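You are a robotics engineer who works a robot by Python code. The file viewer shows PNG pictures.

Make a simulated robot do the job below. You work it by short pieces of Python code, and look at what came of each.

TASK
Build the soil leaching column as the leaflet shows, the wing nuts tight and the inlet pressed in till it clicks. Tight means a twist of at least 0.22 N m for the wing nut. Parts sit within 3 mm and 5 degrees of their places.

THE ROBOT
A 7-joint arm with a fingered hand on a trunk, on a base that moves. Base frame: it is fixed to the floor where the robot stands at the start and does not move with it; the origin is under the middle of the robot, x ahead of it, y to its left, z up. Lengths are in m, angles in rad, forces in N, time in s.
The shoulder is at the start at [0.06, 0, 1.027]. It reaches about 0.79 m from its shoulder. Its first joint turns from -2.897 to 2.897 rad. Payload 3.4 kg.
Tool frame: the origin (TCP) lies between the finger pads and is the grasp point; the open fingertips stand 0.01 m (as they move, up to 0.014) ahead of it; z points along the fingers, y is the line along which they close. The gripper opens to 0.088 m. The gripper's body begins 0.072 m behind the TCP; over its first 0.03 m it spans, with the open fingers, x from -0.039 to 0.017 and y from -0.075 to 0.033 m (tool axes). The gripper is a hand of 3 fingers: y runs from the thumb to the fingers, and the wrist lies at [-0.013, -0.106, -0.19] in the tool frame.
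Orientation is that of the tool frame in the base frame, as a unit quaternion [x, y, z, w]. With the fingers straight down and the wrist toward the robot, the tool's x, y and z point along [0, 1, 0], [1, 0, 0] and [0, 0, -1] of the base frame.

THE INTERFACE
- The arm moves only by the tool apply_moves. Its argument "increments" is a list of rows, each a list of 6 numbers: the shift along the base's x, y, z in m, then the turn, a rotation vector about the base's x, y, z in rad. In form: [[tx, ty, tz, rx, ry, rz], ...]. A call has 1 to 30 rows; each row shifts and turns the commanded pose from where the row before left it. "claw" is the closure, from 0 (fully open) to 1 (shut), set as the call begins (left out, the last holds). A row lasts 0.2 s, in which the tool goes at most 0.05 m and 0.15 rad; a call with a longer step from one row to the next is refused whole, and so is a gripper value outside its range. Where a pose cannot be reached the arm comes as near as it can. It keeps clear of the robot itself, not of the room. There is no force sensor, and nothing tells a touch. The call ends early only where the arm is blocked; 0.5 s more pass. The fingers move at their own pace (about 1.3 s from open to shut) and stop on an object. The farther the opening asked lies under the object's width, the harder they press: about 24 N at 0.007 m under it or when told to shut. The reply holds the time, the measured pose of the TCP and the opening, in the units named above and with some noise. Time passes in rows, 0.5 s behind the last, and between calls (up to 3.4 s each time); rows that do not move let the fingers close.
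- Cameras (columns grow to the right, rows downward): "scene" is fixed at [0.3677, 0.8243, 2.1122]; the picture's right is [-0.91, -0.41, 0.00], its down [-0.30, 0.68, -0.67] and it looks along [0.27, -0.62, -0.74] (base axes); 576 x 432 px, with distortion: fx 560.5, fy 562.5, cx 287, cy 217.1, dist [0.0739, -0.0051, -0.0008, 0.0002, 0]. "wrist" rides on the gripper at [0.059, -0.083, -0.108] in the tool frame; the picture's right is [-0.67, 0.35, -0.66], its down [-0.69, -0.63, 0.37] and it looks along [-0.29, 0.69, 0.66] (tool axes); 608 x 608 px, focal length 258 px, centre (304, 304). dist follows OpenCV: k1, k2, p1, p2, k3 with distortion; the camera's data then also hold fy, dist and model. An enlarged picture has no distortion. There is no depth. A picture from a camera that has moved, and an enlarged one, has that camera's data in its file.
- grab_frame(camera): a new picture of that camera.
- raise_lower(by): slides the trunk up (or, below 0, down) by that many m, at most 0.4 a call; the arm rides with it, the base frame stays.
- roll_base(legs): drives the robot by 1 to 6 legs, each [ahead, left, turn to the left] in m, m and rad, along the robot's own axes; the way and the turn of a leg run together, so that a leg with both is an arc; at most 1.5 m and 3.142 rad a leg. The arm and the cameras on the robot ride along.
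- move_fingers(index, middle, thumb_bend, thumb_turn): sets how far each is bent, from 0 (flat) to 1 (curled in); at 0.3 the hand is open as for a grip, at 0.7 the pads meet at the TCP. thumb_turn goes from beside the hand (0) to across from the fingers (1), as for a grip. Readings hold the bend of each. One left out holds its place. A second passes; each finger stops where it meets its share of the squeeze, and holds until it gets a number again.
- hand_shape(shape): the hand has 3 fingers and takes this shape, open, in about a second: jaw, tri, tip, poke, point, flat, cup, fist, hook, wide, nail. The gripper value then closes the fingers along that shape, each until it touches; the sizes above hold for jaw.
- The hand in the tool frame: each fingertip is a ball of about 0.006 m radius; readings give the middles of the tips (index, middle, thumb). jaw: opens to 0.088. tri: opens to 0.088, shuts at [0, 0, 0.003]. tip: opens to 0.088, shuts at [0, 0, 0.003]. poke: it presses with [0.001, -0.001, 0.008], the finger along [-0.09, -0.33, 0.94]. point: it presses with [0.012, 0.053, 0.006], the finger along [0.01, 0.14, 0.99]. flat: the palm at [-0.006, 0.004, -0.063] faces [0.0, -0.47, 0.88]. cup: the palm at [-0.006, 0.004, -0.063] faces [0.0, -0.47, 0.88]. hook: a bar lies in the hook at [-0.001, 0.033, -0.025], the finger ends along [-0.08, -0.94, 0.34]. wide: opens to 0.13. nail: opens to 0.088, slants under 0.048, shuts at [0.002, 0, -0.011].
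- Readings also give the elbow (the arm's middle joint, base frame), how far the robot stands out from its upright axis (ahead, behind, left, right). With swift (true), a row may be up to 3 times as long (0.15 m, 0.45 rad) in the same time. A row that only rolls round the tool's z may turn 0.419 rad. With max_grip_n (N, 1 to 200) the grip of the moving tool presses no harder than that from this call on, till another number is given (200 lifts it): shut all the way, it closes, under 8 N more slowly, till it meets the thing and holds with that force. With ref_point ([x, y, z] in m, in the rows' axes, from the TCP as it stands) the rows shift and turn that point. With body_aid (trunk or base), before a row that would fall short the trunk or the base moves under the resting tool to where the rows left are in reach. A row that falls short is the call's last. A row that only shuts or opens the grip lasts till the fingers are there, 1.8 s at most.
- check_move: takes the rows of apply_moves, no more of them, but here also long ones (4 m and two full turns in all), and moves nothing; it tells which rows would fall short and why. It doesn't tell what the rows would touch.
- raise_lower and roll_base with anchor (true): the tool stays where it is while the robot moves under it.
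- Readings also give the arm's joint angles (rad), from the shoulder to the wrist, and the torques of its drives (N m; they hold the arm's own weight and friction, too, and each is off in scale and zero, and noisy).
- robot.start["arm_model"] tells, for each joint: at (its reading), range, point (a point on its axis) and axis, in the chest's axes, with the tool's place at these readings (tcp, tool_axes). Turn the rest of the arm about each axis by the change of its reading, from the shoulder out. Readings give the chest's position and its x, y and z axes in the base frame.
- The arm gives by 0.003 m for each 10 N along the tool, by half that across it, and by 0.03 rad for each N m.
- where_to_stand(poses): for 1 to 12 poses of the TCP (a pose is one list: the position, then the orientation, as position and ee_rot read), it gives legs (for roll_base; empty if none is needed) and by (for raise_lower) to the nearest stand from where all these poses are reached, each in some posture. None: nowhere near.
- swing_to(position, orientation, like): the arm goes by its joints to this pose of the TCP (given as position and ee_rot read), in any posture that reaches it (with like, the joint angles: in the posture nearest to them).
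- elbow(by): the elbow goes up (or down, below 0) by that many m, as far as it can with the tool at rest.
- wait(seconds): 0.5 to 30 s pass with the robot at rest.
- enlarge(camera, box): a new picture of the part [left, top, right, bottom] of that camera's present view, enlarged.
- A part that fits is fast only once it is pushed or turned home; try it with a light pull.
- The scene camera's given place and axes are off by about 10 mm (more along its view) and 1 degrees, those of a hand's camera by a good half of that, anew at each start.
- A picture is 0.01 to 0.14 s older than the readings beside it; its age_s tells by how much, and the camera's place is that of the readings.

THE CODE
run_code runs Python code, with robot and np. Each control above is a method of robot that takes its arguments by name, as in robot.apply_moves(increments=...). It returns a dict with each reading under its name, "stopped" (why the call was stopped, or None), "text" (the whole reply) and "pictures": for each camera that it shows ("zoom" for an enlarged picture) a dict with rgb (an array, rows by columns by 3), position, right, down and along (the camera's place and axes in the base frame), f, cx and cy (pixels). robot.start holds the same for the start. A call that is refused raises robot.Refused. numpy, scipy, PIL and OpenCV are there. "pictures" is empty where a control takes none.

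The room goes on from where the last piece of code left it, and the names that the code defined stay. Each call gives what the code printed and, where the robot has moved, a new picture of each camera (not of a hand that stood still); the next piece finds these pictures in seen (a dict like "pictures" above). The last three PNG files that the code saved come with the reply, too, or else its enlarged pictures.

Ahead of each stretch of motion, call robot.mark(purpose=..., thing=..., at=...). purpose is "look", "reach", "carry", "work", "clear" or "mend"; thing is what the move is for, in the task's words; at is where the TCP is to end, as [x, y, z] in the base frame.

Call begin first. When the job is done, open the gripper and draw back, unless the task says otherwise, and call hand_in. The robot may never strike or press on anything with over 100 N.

Request:
begin()

```text
The code runs in /workdir/runs/start0.
time_s: 0.0
position: [0.4609, 0.0637, 1.2182]
ee_rot: [0.707, 0.707, -0.001, 0.0]
width: 0.0873
shape: jaw
bend: [0.3, 0.3, 0.3, 0.97]
fingertips: [[0.0049, 0.0492, 0.0016], [-0.0085, 0.0501, 0.0025], [-0.0004, -0.0501, 0.0014]]
joint angles: [-0.202, -0.091, -0.031, 1.379, -0.112, 1.215, 0.175]
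joint torques: [0.3, -6.62, -0.32, -6.17, -0.06, -0.5, 0.05]
elbow: [0.0705, 0.0008, 1.29]
trunk travel left (down, up): [-0.5, 0.09]
robot x, y, heading: [0.0003, -0.0029, -0.001]
stands out: [0.525, 0.271, 0.273, 0.28]
chest position: [-0.0015, 0.0002, 1.0274]
chest axes: [[1.0, 0.0, 0.0005], [0.0, 1.0, -0.0006], [-0.0005, 0.0006, 1.0]]
at 0 s; pictures: scene, wrist
```

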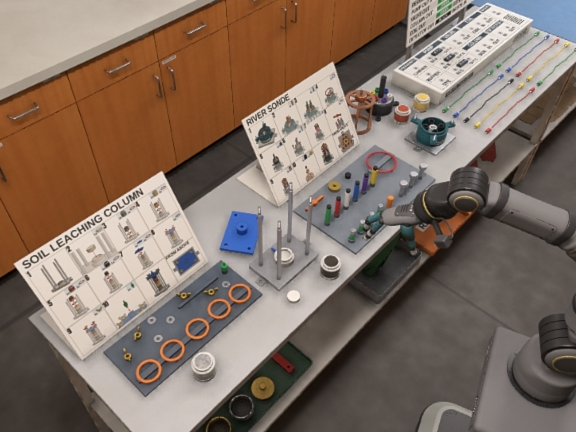

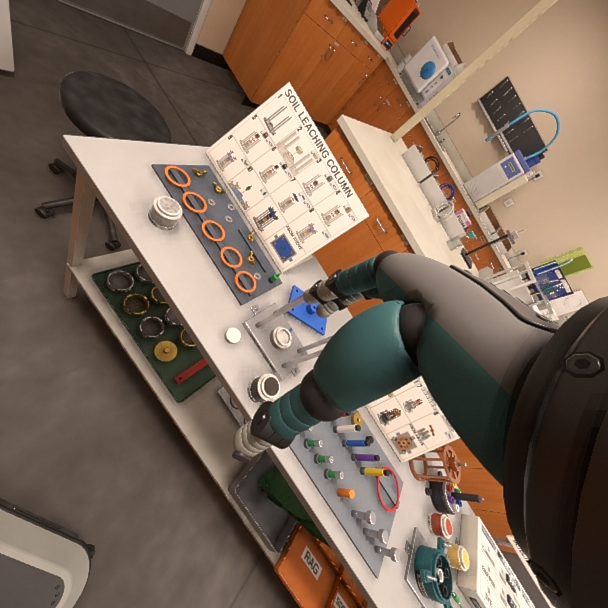

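```python
import numpy as np, cv2, json
from PIL import Image
print(robot.start.keys())
print(robot.start['arm_model'])
for k,v in robot.start['pictures'].items():
    print(k,{a:b for a,b in v.items() if a!='rgb'})
def zoom(cam,box,name):
    r=robot.enlarge(camera=cam,box=box)
    p=r['pictures']['zoom']
    Image.fromarray(p['rgb']).save(name)
    return p
p=zoom('scene',[10,165,210,365],'z1.png')
print(p['rgb'].shape,{a:b for a,b in p.items() if a!='rgb'})
p=zoom('wrist',[200,80,380,280],'z2.png')
```

```text
dict_keys(['stopped', 'text', 'time_s', 'position', 'ee_rot', 'width', 'shape', 'bend', 'fingertips', 'joint angles', 'joint torques', 'elbow', 'trunk travel left (down, up)', 'robot x, y, heading', 'stands out', 'chest position', 'chest axes', 'pictures', 'arm_model'])
{'at': [-0.20228, -0.08988, -0.03124, 1.37916, -0.11188, 1.21545, 0.17453], 'range': [[-2.86234, 2.86234], [-1.46608, 2.05949], [-2.56563, 2.56563], [0.03491, 2.56563], [-2.86234, 2.86234], [-2.00713, 2.00713], [-3.00197, 3.00197]], 'point': [[0.0604, -0.0005, -0.1532], [0.0605, -0.0006, 0.0003], [0.0537, -0.0021, 0.0781], [0.0713, 0.0003, 0.2627], [0.1561, 0.0148, 0.3232], [0.3561, 0.0491, 0.3818], [0.3982, 0.0491, 0.3259]], 'axis': [[-0.0005, 0.0006, -1.0], [-0.2009, 0.9796, 0.0007], [-0.0875, -0.0186, 0.996], [-0.1703, 0.9854, 0.0035], [0.9469, 0.1626, 0.2775], [-0.1388, 0.9849, -0.1037], [0.6014, 0.0006, -0.7989]], 'slides': [False, False, False, False, False, False, False], 'tcp': [0.4619, 0.0619, 0.192], 'tool_axes': [[-0.0001, 1.0, 0.0007], [1.0, 0.0001, -0.0005], [-0.0005, 0.0007, -1.0]]}
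scene {'position': array([0.3677, 0.8243, 2.1122]), 'right': array([-0.9143, -0.4051,  0.    ]), 'down': array([-0.2997,  0.6764, -0.6728]), 'along': array([ 0.2726, -0.6151, -0.7398]), 'f': 560.5, 'cx': 287.0, 'cy': 217.1, 'fy': 562.5, 'dist': array([ 0.0739, -0.0051, -0.0008,  0.0002,  0.    ]), 'model': 'radial', 'age_s': 0.021}
wrist {'position': array([0.377 , 0.1222, 1.3262]), 'right': array([ 0.3478, -0.67  ,  0.6559]), 'down': array([-0.6294, -0.6853, -0.3663]), 'along': array([ 0.6949, -0.2853, -0.66  ]), 'f': 257.9, 'cx': 304.0, 'cy': 304.0, 'age_s': 0.035}
(435, 576, 3) {'position': array([0.3677, 0.8243, 2.1122]), 'right': array([-0.9143, -0.4051,  0.    ]), 'down': array([-0.2997,  0.6764, -0.6728]), 'along': array([ 0.2726, -0.6151, -0.7398]), 'f': 1230.1, 'cx': 626.6, 'cy': 113.6, 'age_s': 0.021}
at 0 s; pictures: z1.png, z2.png
```

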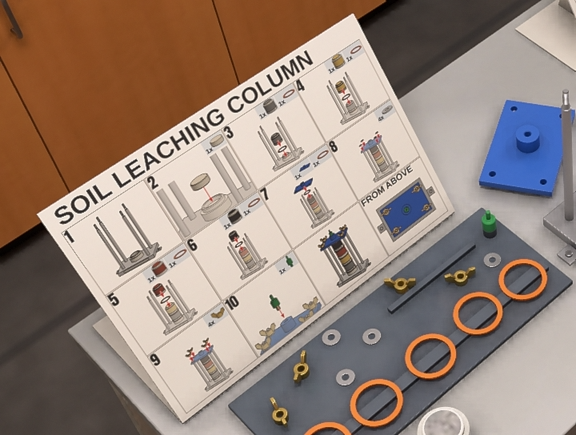

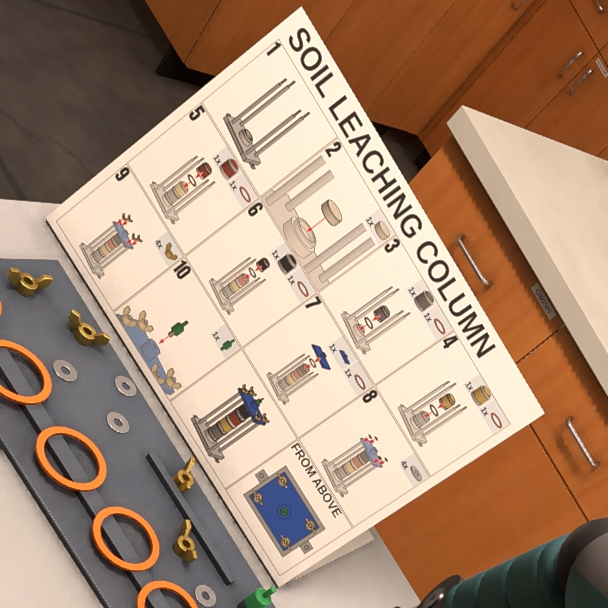

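```python
def zz(cam,box):
    r=robot.enlarge(camera=cam,box=box)
    return r['pictures']['zoom']
def rotsave(p,name,ang=0,scale=1.5):
    im=Image.fromarray(p['rgb'])
    im=im.resize((int(im.width*scale),int(im.height*scale)),Image.LANCZOS).rotate(ang,expand=True,resample=Image.BICUBIC)
    im.save(name)
rotsave(zz('wrist',[245,95,325,175]),'a1.png',58)
rotsave(zz('wrist',[285,160,365,240]),'a2.png',58)
rotsave(zz('wrist',[210,125,290,205]),'a3.png',58)
```

```text
at 0 s; pictures: a1.png, a2.png, a3.png
```

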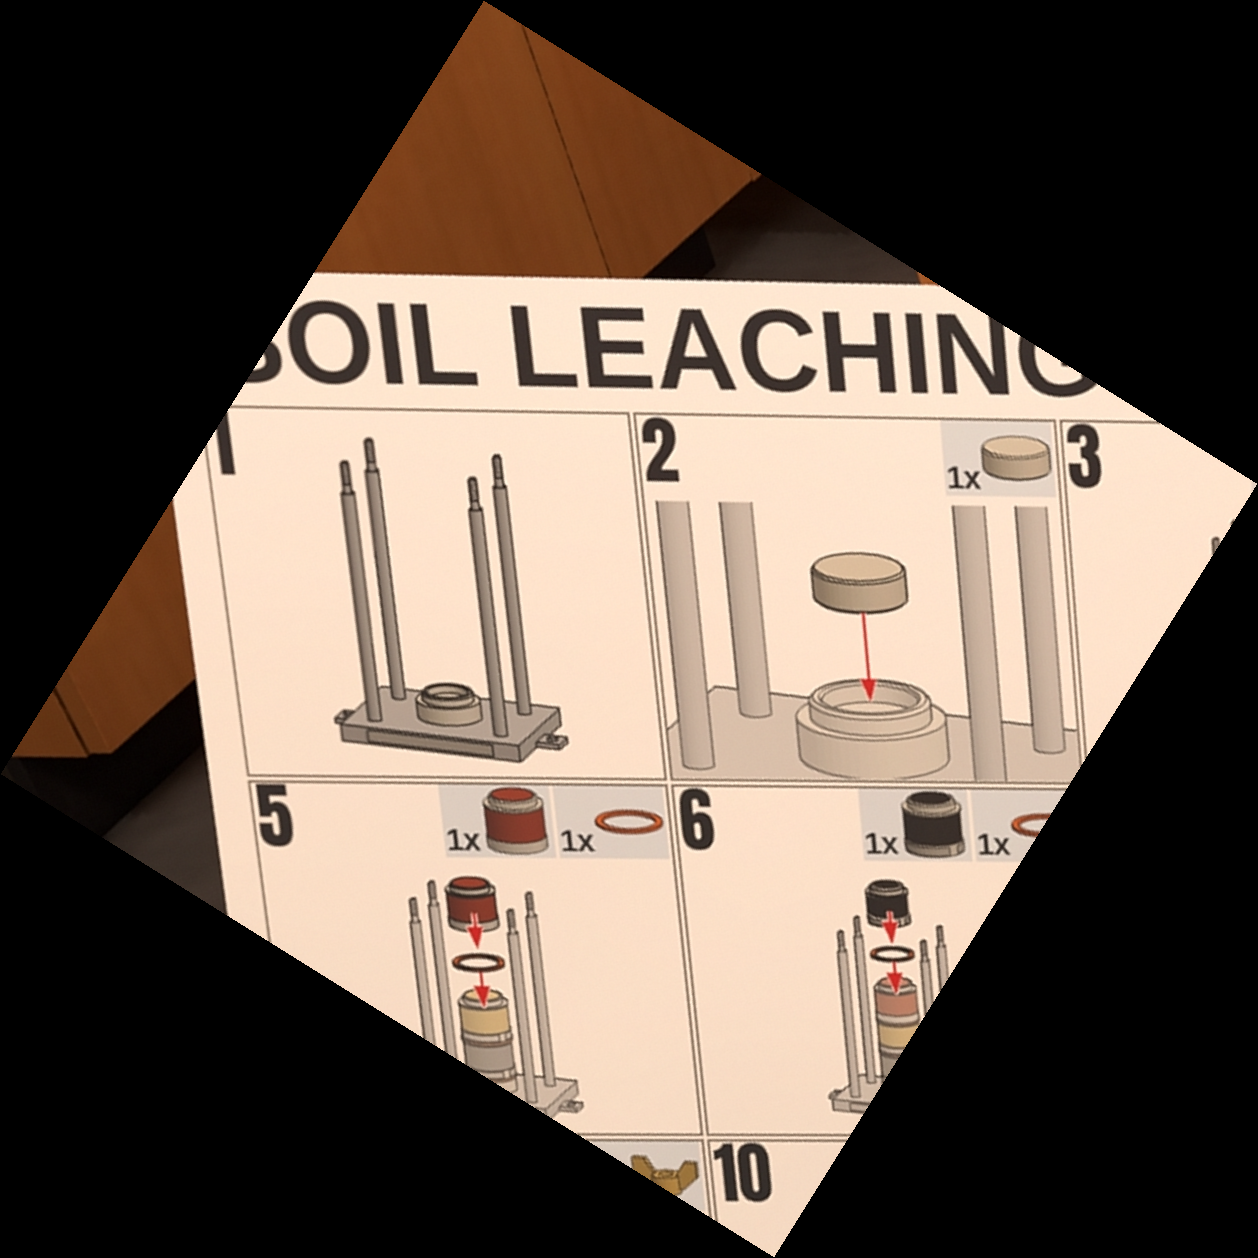

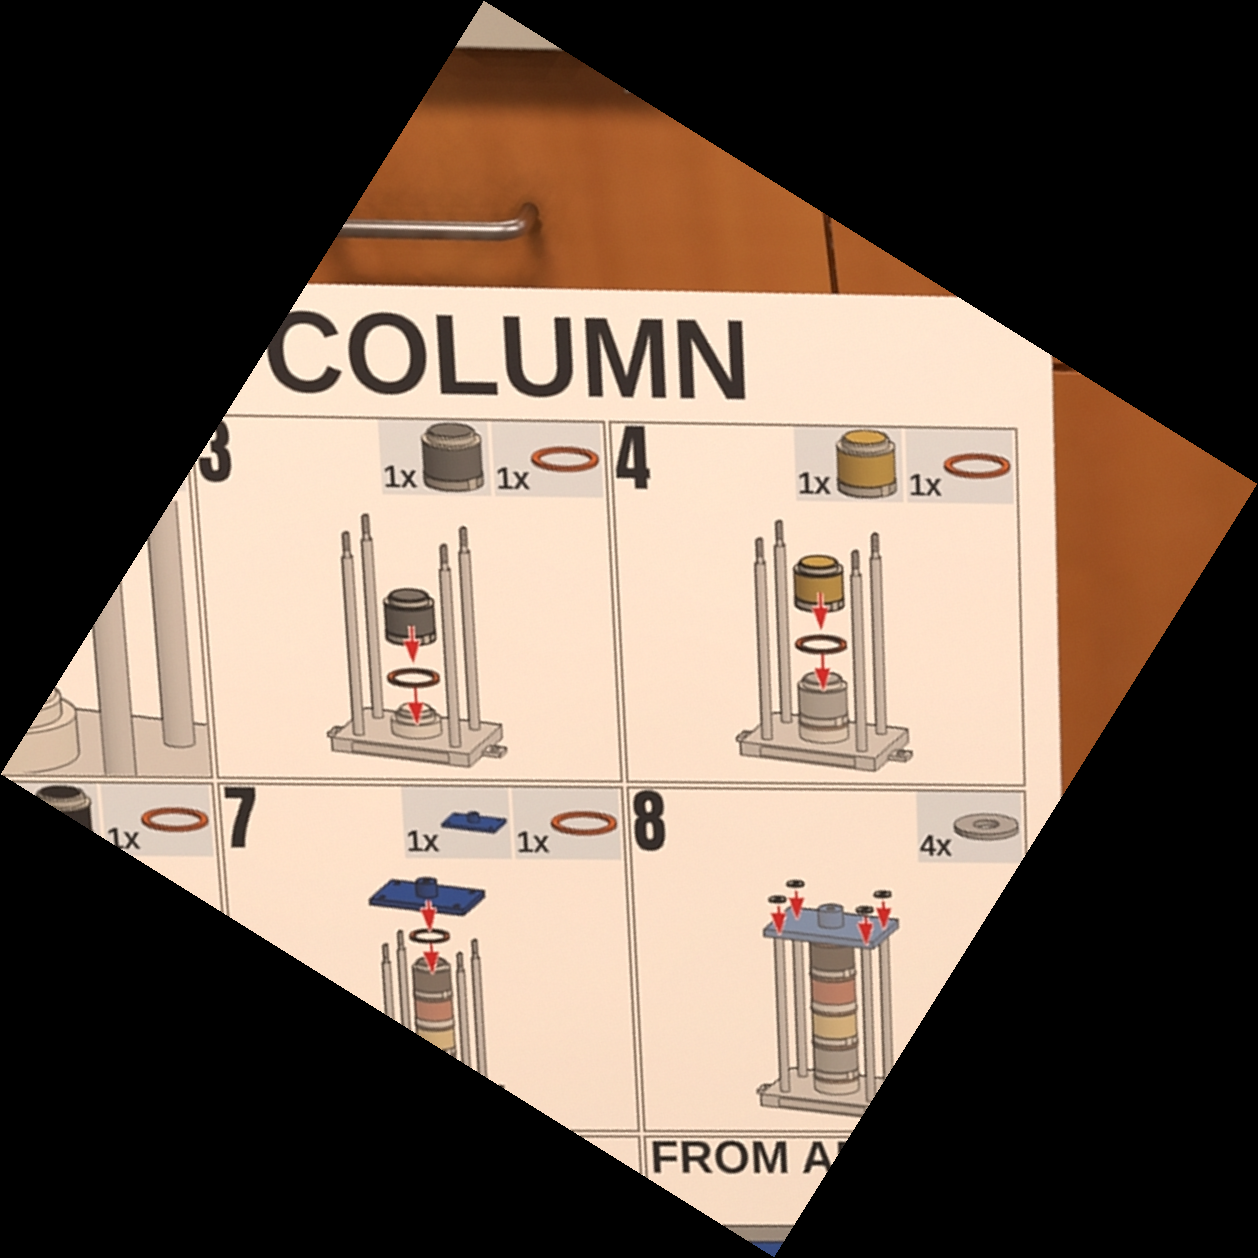

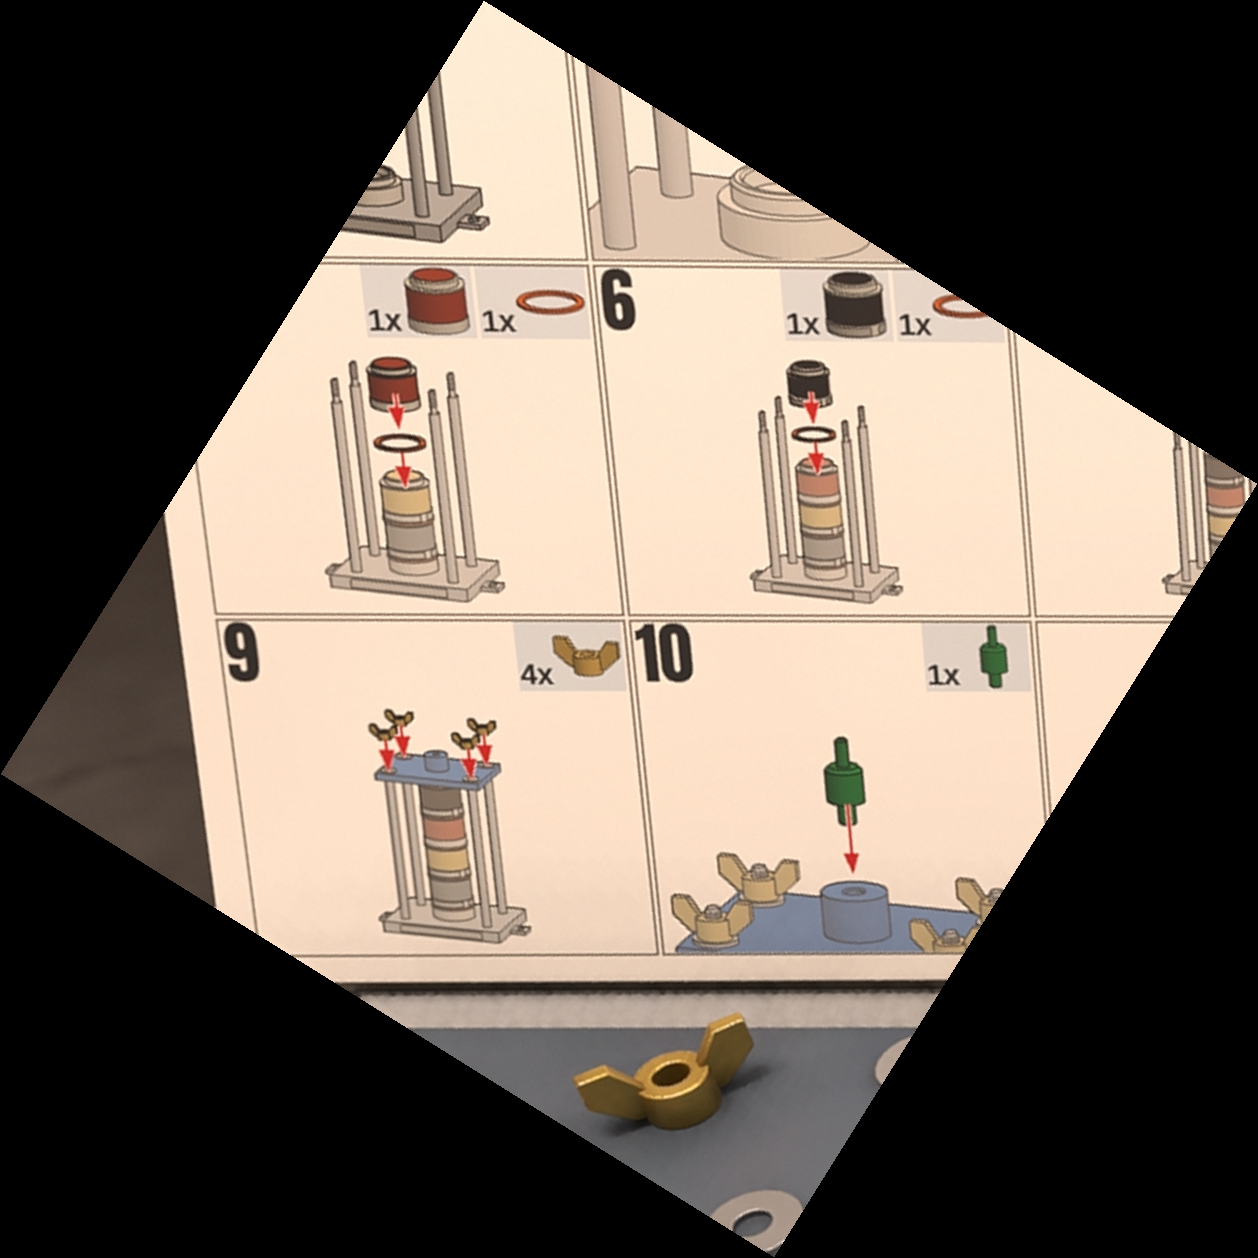

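```python
rotsave(zz('wrist',[240,190,320,270]),'a1.png',58)
rotsave(zz('scene',[210,170,360,310]),'a2.png',0,2)
rotsave(zz('scene',[100,250,270,400]),'a3.png',0,2)
```

```text
at 0 s; pictures: a1.png, a2.png, a3.png
```

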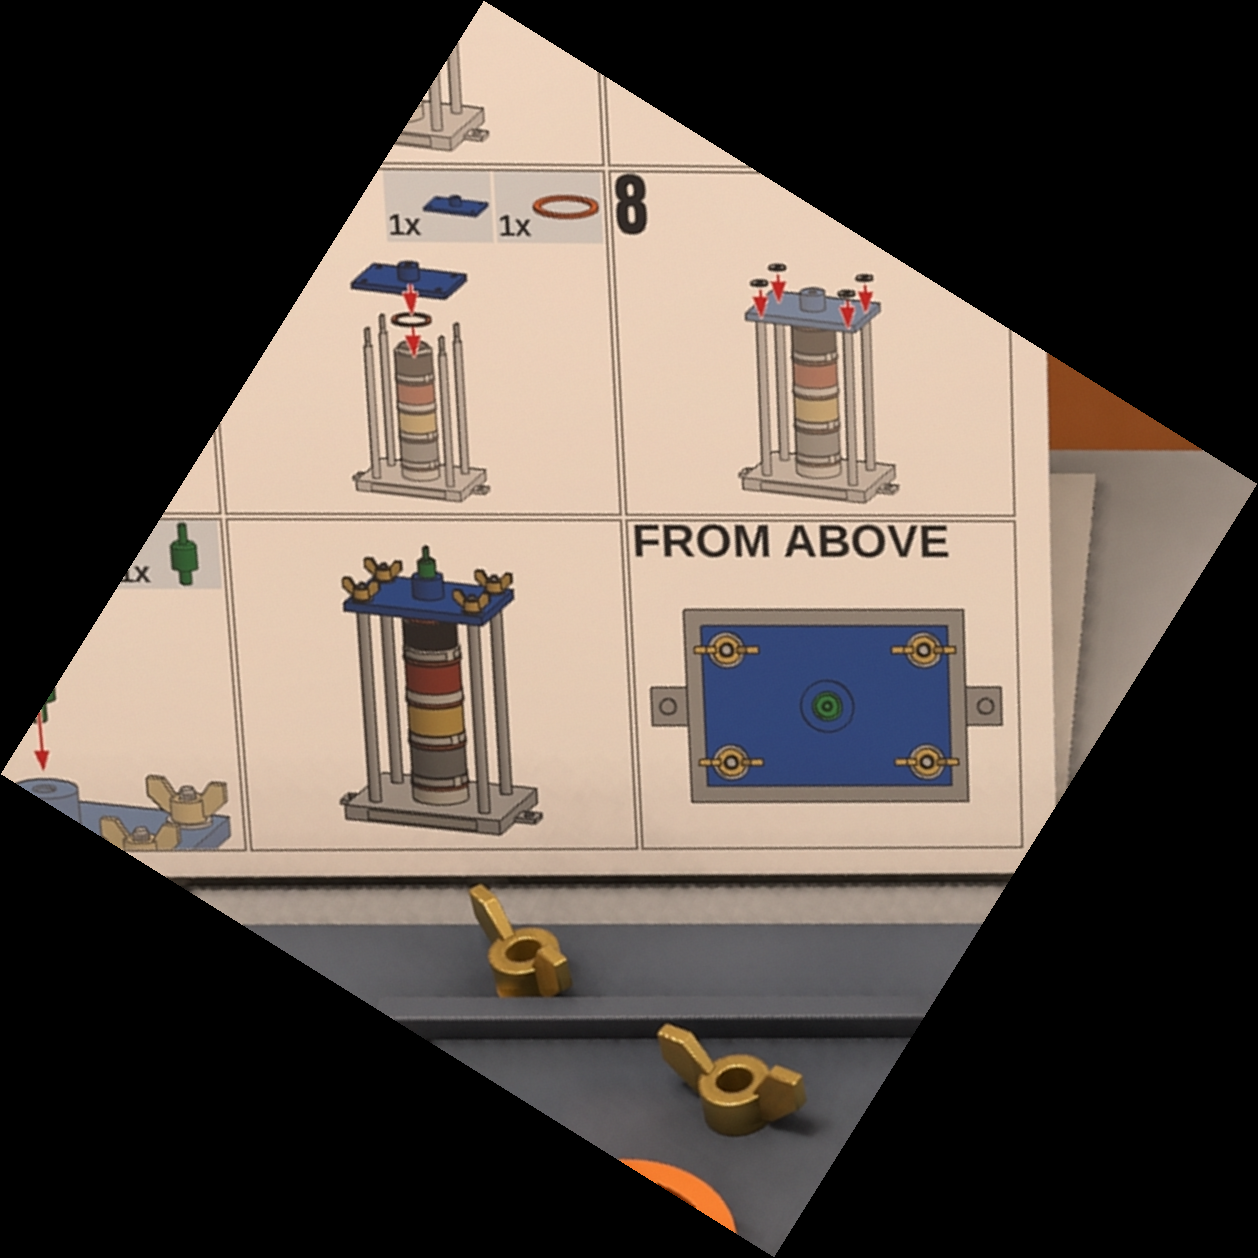

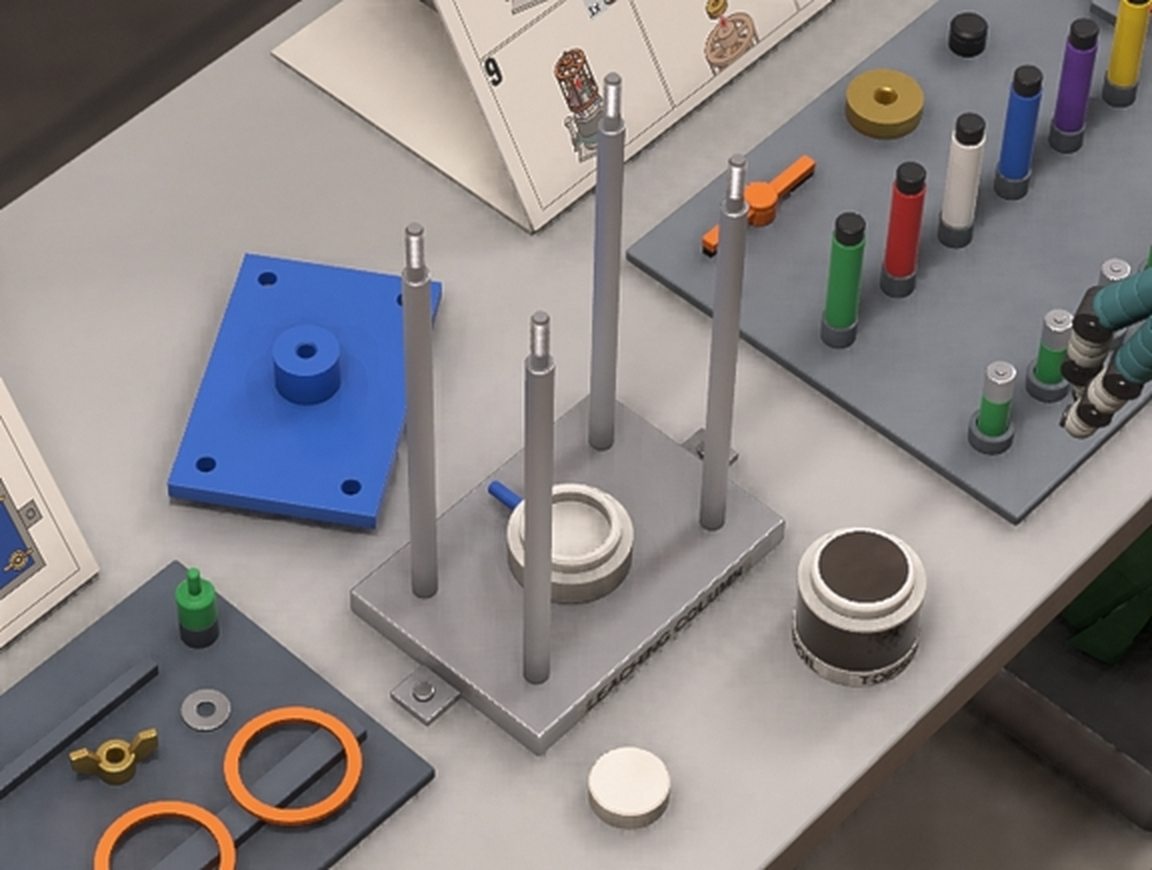

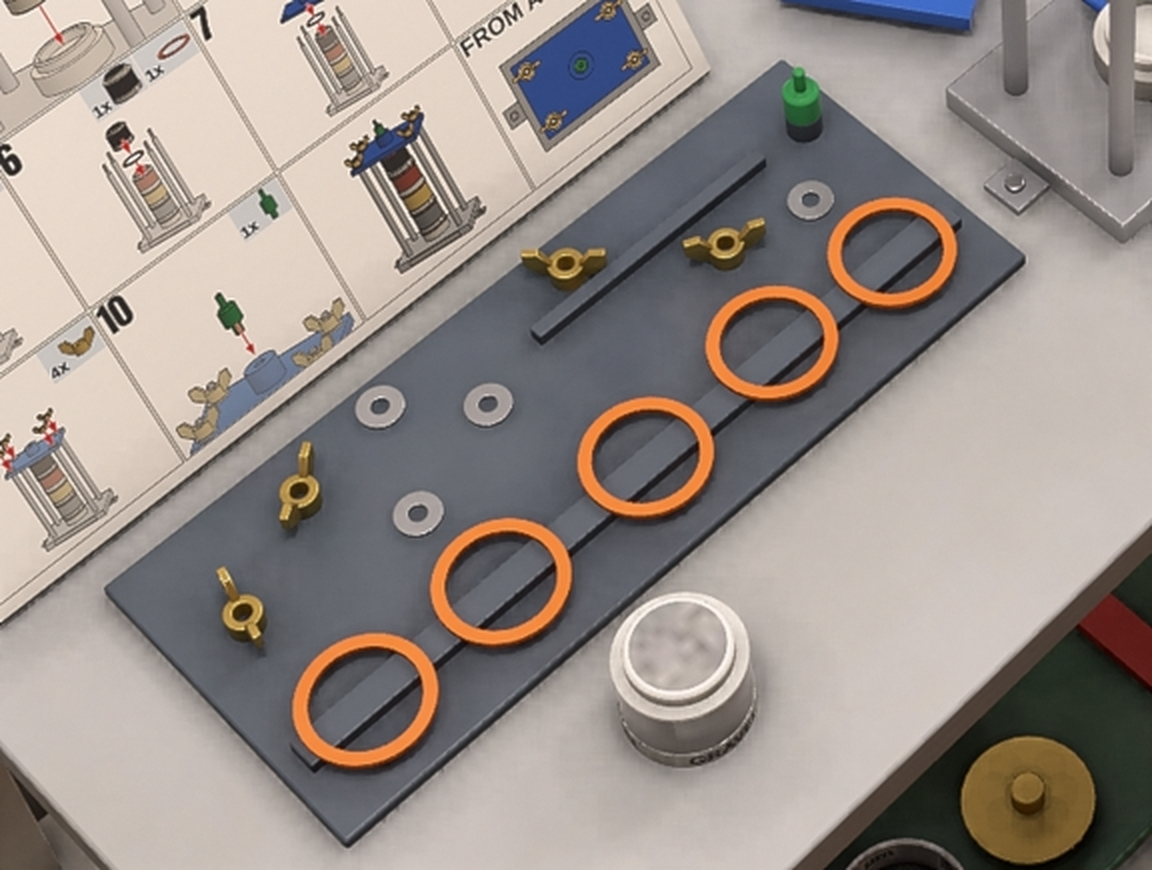

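```python
rotsave(zz('scene',[335,60,470,160]),'a1.png',0,2)
rotsave(zz('wrist',[390,430,510,608]),'a2.png',0,2)
rotsave(zz('wrist',[210,270,350,410]),'a3.png',0,2)
```

```text
at 0 s; pictures: a1.png, a2.png, a3.png
```

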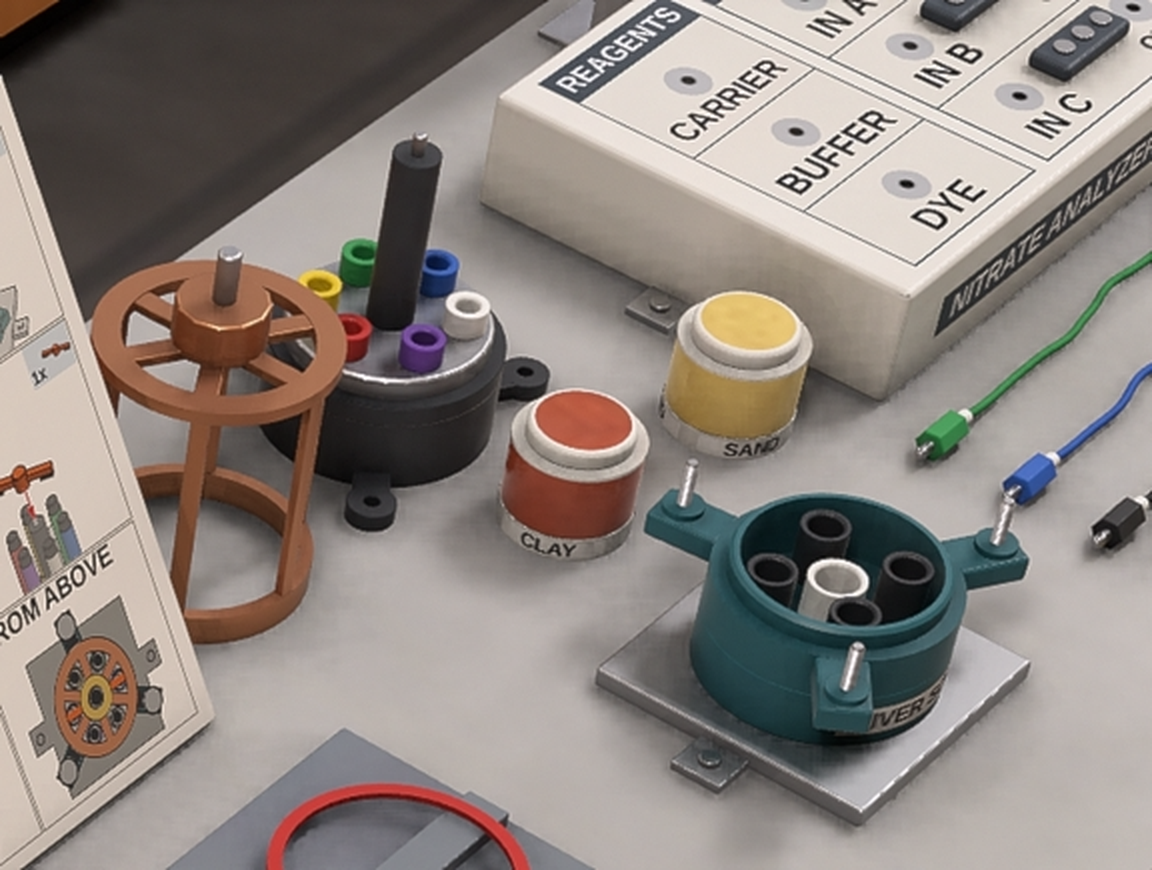

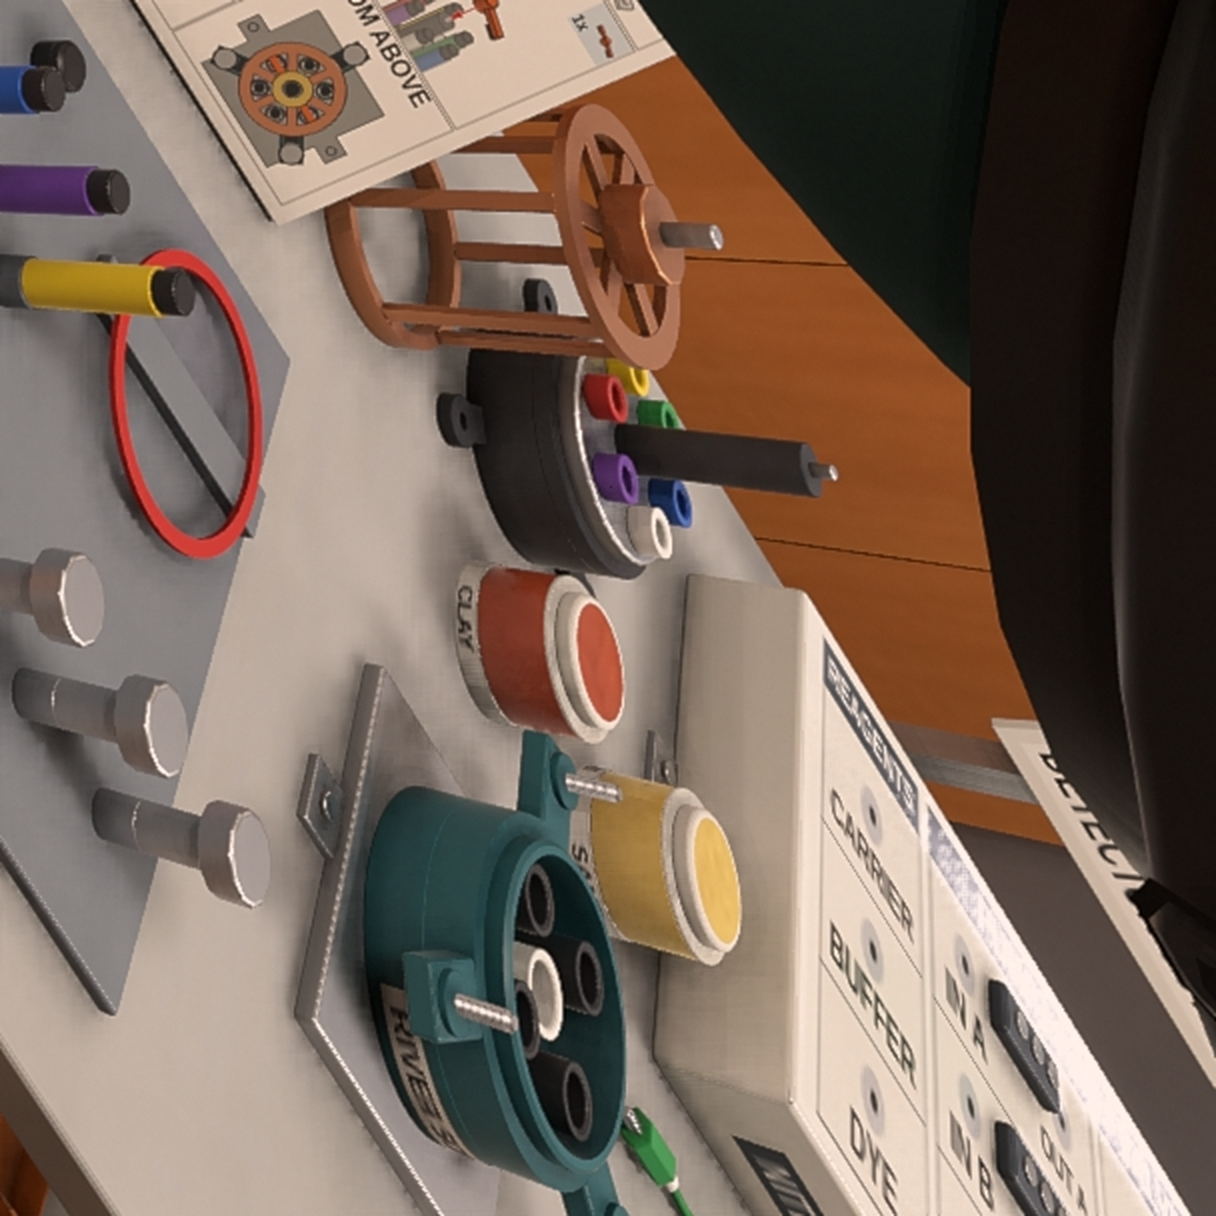

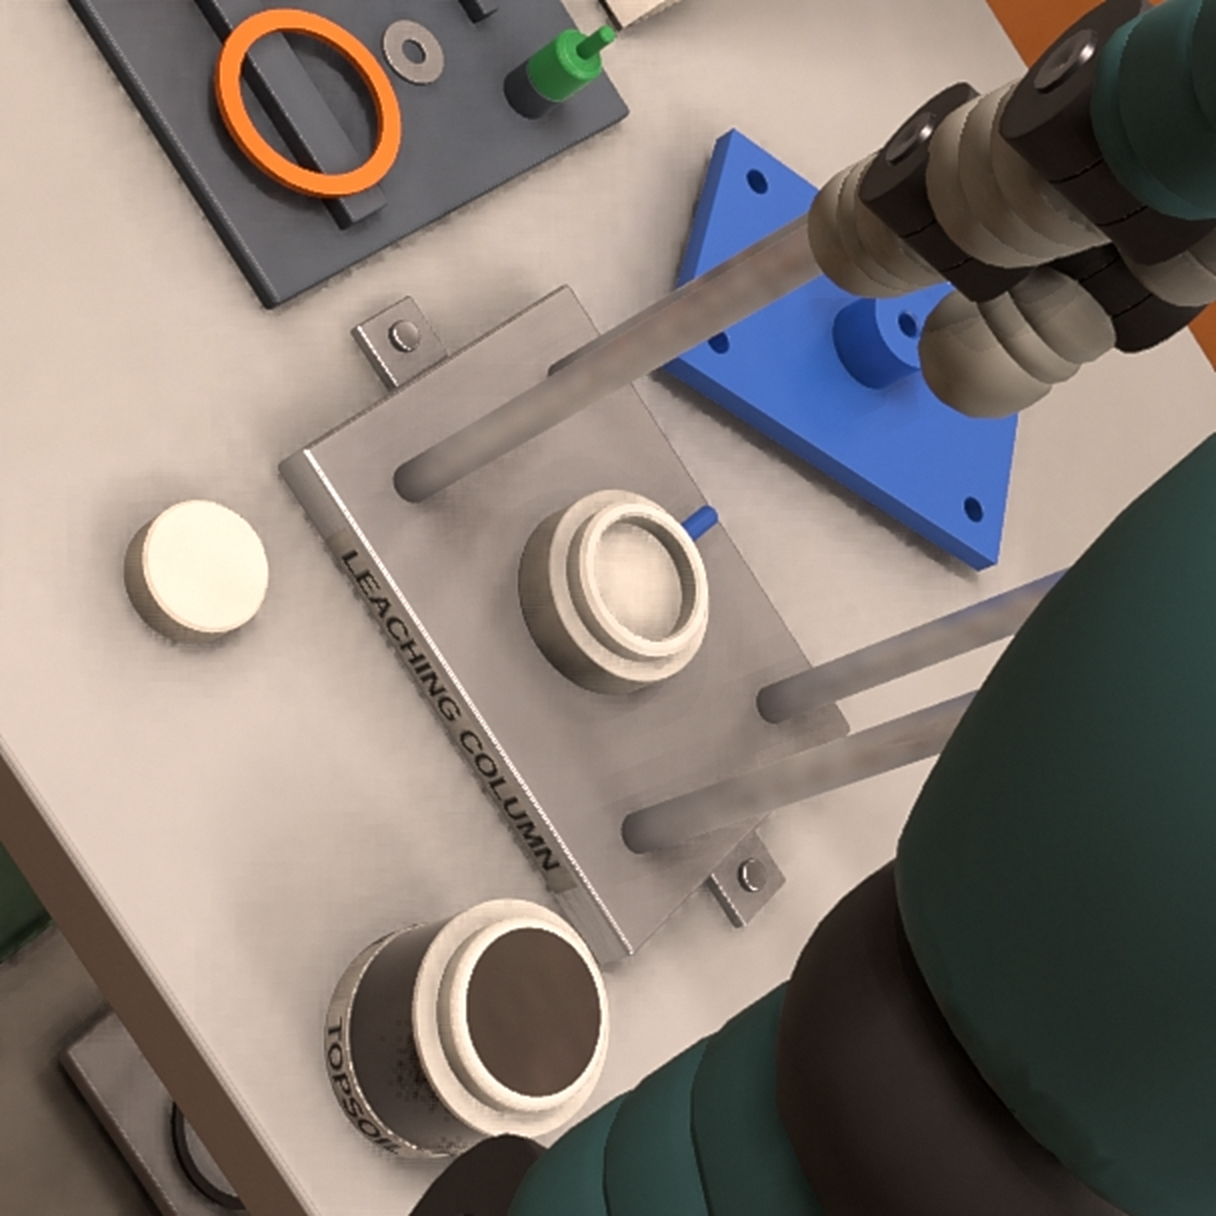

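```python
from scipy.spatial.transform import Rotation as Rot
from scipy.optimize import least_squares
np.set_printoptions(precision=4,suppress=True,linewidth=150)
PICS={}
def scaled(p,s):
    q=dict(p)
    im=Image.fromarray(p['rgb']); im=im.resize((int(im.width*s),int(im.height*s)),Image.LANCZOS)
    q['rgb']=np.array(im); q['f']=p['f']*s; q['cx']=p['cx']*s; q['cy']=p['cy']*s
    if 'fy' in p: q['fy']=p['fy']*s
    return q
def Z(cam,box,name,s=2,save=True):
    r=robot.enlarge(camera=cam,box=[int(b) for b in box])
    p=scaled(r['pictures']['zoom'],s); p['cam']=cam; p['box']=box
    PICS[name]=p
    if save: Image.fromarray(p['rgb']).save(name+'.png')
    return p
def Rc(p):
    R=np.array([p['right'],p['down'],p['along']]).T
    U,_,Vt=np.linalg.svd(R); return U@Vt
def ray(p,u,v):
    d=np.array([(u-p['cx'])/p['f'],(v-p['cy'])/p.get('fy',p['f']),1.])
    d=Rc(p)@d; return np.array(p['position']),d/np.linalg.norm(d)
def tri(rays):
    A=np.zeros((3,3));b=np.zeros(3)
    for o,d in rays:
        M=np.eye(3)-np.outer(d,d);A+=M;b+=M@o
    X=np.linalg.solve(A,b)
    return X,[np.linalg.norm(np.cross(X-o,d)) for o,d in rays]
def onz(p,u,v,z):
    o,d=ray(p,u,v); return o+d*(z-o[2])/d[2]
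r=robot.enlarge(camera='scene',box=[210,170,360,310]); print(r.keys())
s1=Z('scene',[210,170,360,310],'s1',save=False); w1=Z('wrist',[210,270,350,410],'w1',save=False)
s2=Z('scene',[335,60,470,160],'s2',save=False); w2=Z('wrist',[390,430,510,608],'w2',save=False)
s3=Z('scene',[100,250,270,400],'s3',save=False); w3=Z('wrist',[140,150,290,300],'w3')
pairs={'bFL':((541,738),(304,450)),'bBL':((351,594),(568,286)),'bFR':((785,520),(632,952)),'screwL':((424,688),(404,334)),
'stone':((629,779),(205,566)),'topsoil':((863,564),(535,1011)),'hole1':((206,464),(757,181)),'hole2':((351,487),(719,342)),'boss':((306,351),(908,324)),
'inlet':((194,572),(607,32)),'washer':((206,709),(413,51)),'ring':((293,765),(308,103)),'cup':((570,522),(640,577))}
for k,(a,b) in pairs.items():
    print(k,*tri([ray(s1,*a),ray(w1,*b)]))
for k,(a,b) in {'clay':((583,419),(599,660)),'sand':((749,320),(715,879)),'post':((421,136),(833,472)),'cage':((230,252),(716,237))}.items():
    print(k,*tri([ray(s2,*a),ray(w2,*b)]))
```

```text
dict_keys(['stopped', 'text', '3.12 times; it has an f, cx and cy of its own', 'pictures'])
bFL [0.7519 0.0001 0.796 ] [np.float64(0.0120067229247695), np.float64(0.01200672292476937)]
bBL [ 0.8701 -0.0394  0.7925] [np.float64(0.011860306969625308), np.float64(0.011860306969625565)]
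bFR [ 0.704  -0.1727  0.7826] [np.float64(0.009959357842515327), np.float64(0.009959357842515407)]
screwL [ 0.8145 -0.0064  0.7882] [np.float64(0.013518025526481042), np.float64(0.013518025526480988)]
stone [0.7063 0.002  0.7923] [np.float64(0.012821651489367297), np.float64(0.012821651489367383)]
topsoil [ 0.6504 -0.1341  0.821 ] [np.float64(0.010434759000945794), np.float64(0.010434759000945919)]
hole1 [ 0.9678 -0.0765  0.7969] [np.float64(0.013139197659707735), np.float64(0.013139197659707435)]
hole2 [ 0.8993 -0.0959  0.7934] [np.float64(0.012089625178204078), np.float64(0.012089625178204003)]
boss [ 0.9498 -0.1473  0.8159] [np.float64(0.011967916326372308), np.float64(0.011967916326372233)]
inlet [0.9234 0.0093 0.8365] [np.float64(0.013259580991229687), np.float64(0.013259580991229513)]
washer [0.8991 0.0478 0.7923] [np.float64(0.013843508455956954), np.float64(0.013843508455956914)]
ring [0.8453 0.0631 0.8   ] [np.float64(0.013780335668522775), np.float64(0.01378033566852284)]
cup [ 0.7869 -0.1049  0.8129] [np.float64(0.012308371376882097), np.float64(0.012308371376882012)]
clay [ 0.6713 -0.9437  0.8091] [np.float64(0.0007430908356064865), np.float64(0.0007430908356061625)]
sand [ 0.6221 -1.0412  0.8123] [np.float64(0.0002231958002006527), np.float64(0.00022319580020092278)]
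post [ 0.7685 -0.965   0.9147] [np.float64(0.0028571671452332836), np.float64(0.0028571671452333)]
cage [ 0.8117 -0.8303  0.9277] [np.float64(0.0035295164203600527), np.float64(0.0035295164203600123)]
at 0 s; pictures: w3.png
```

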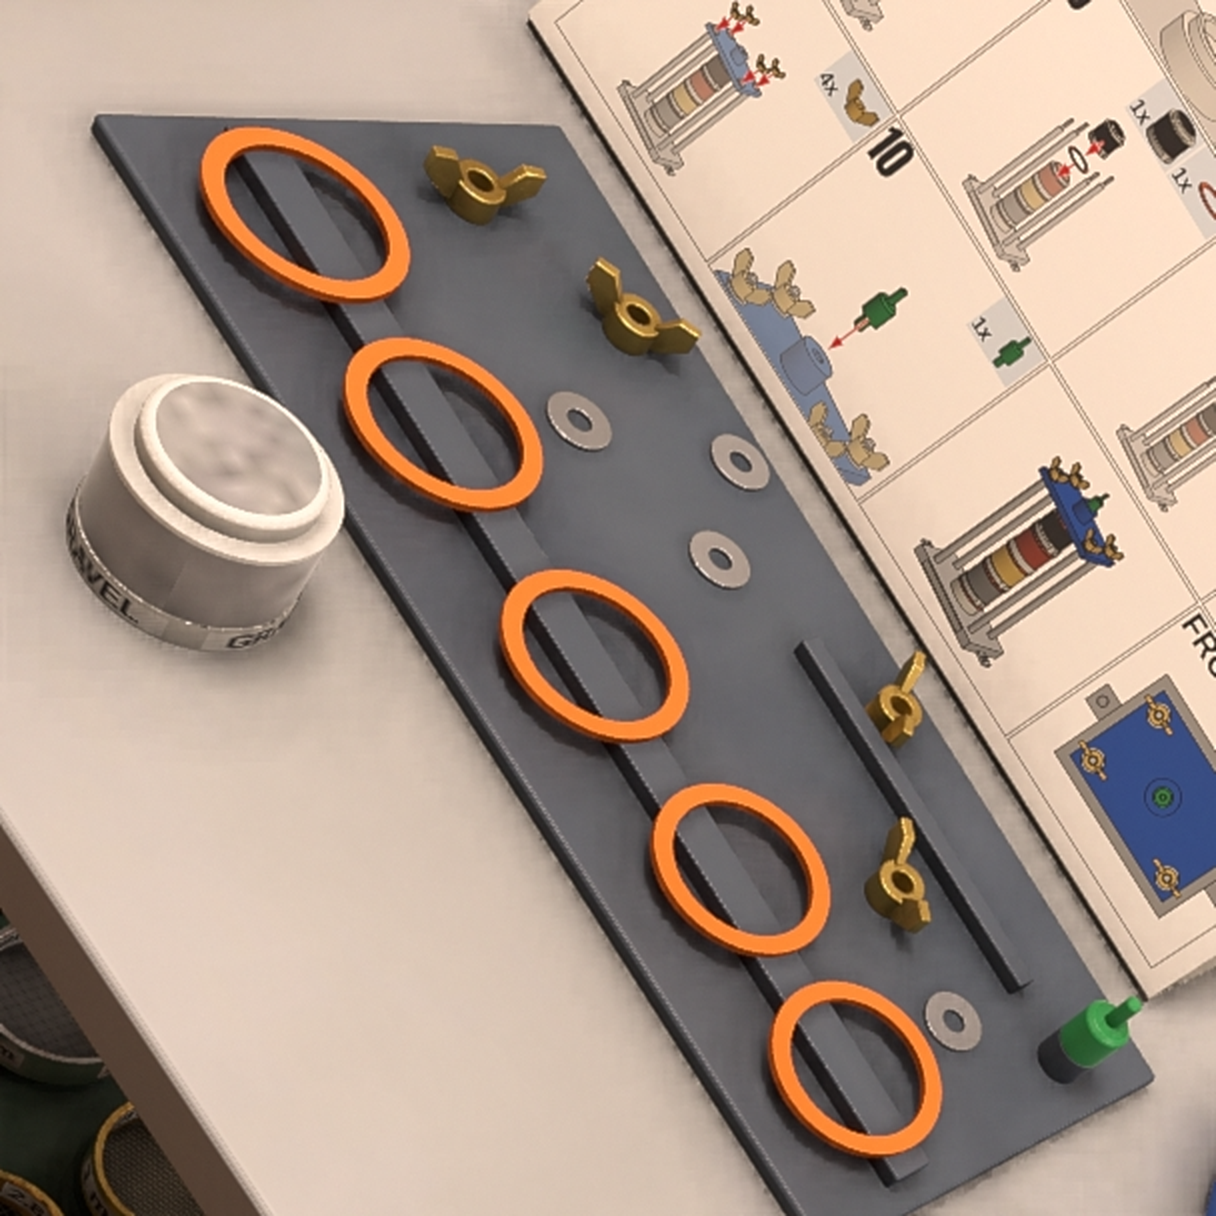

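```python
for i in range(4):
    r=robot.grab_frame(camera='wrist')
    p=r['pictures']['wrist']
    print(list(r.keys()),p['position'],p['along'],p['f'],p['age_s'])
print(r['text'])
Z('wrist',[270,250,372,352],'f1');Z('wrist',[210,385,312,487],'f2');Z('scene',[335,185,435,260],'f3')
```

```text
['stopped', 'text', 'taken', 'pictures'] [0.377  0.1222 1.3262] [ 0.6949 -0.2853 -0.66  ] 257.9 0.035
['stopped', 'text', 'taken', 'pictures'] [0.377  0.1222 1.3262] [ 0.6949 -0.2853 -0.66  ] 257.9 0.035
['stopped', 'text', 'taken', 'pictures'] [0.377  0.1222 1.3262] [ 0.6949 -0.2853 -0.66  ] 257.9 0.035
['stopped', 'text', 'taken', 'pictures'] [0.377  0.1222 1.3262] [ 0.6949 -0.2853 -0.66  ] 257.9 0.035
taken
at 0 s; pictures: f1.png, f2.png, f3.png
```

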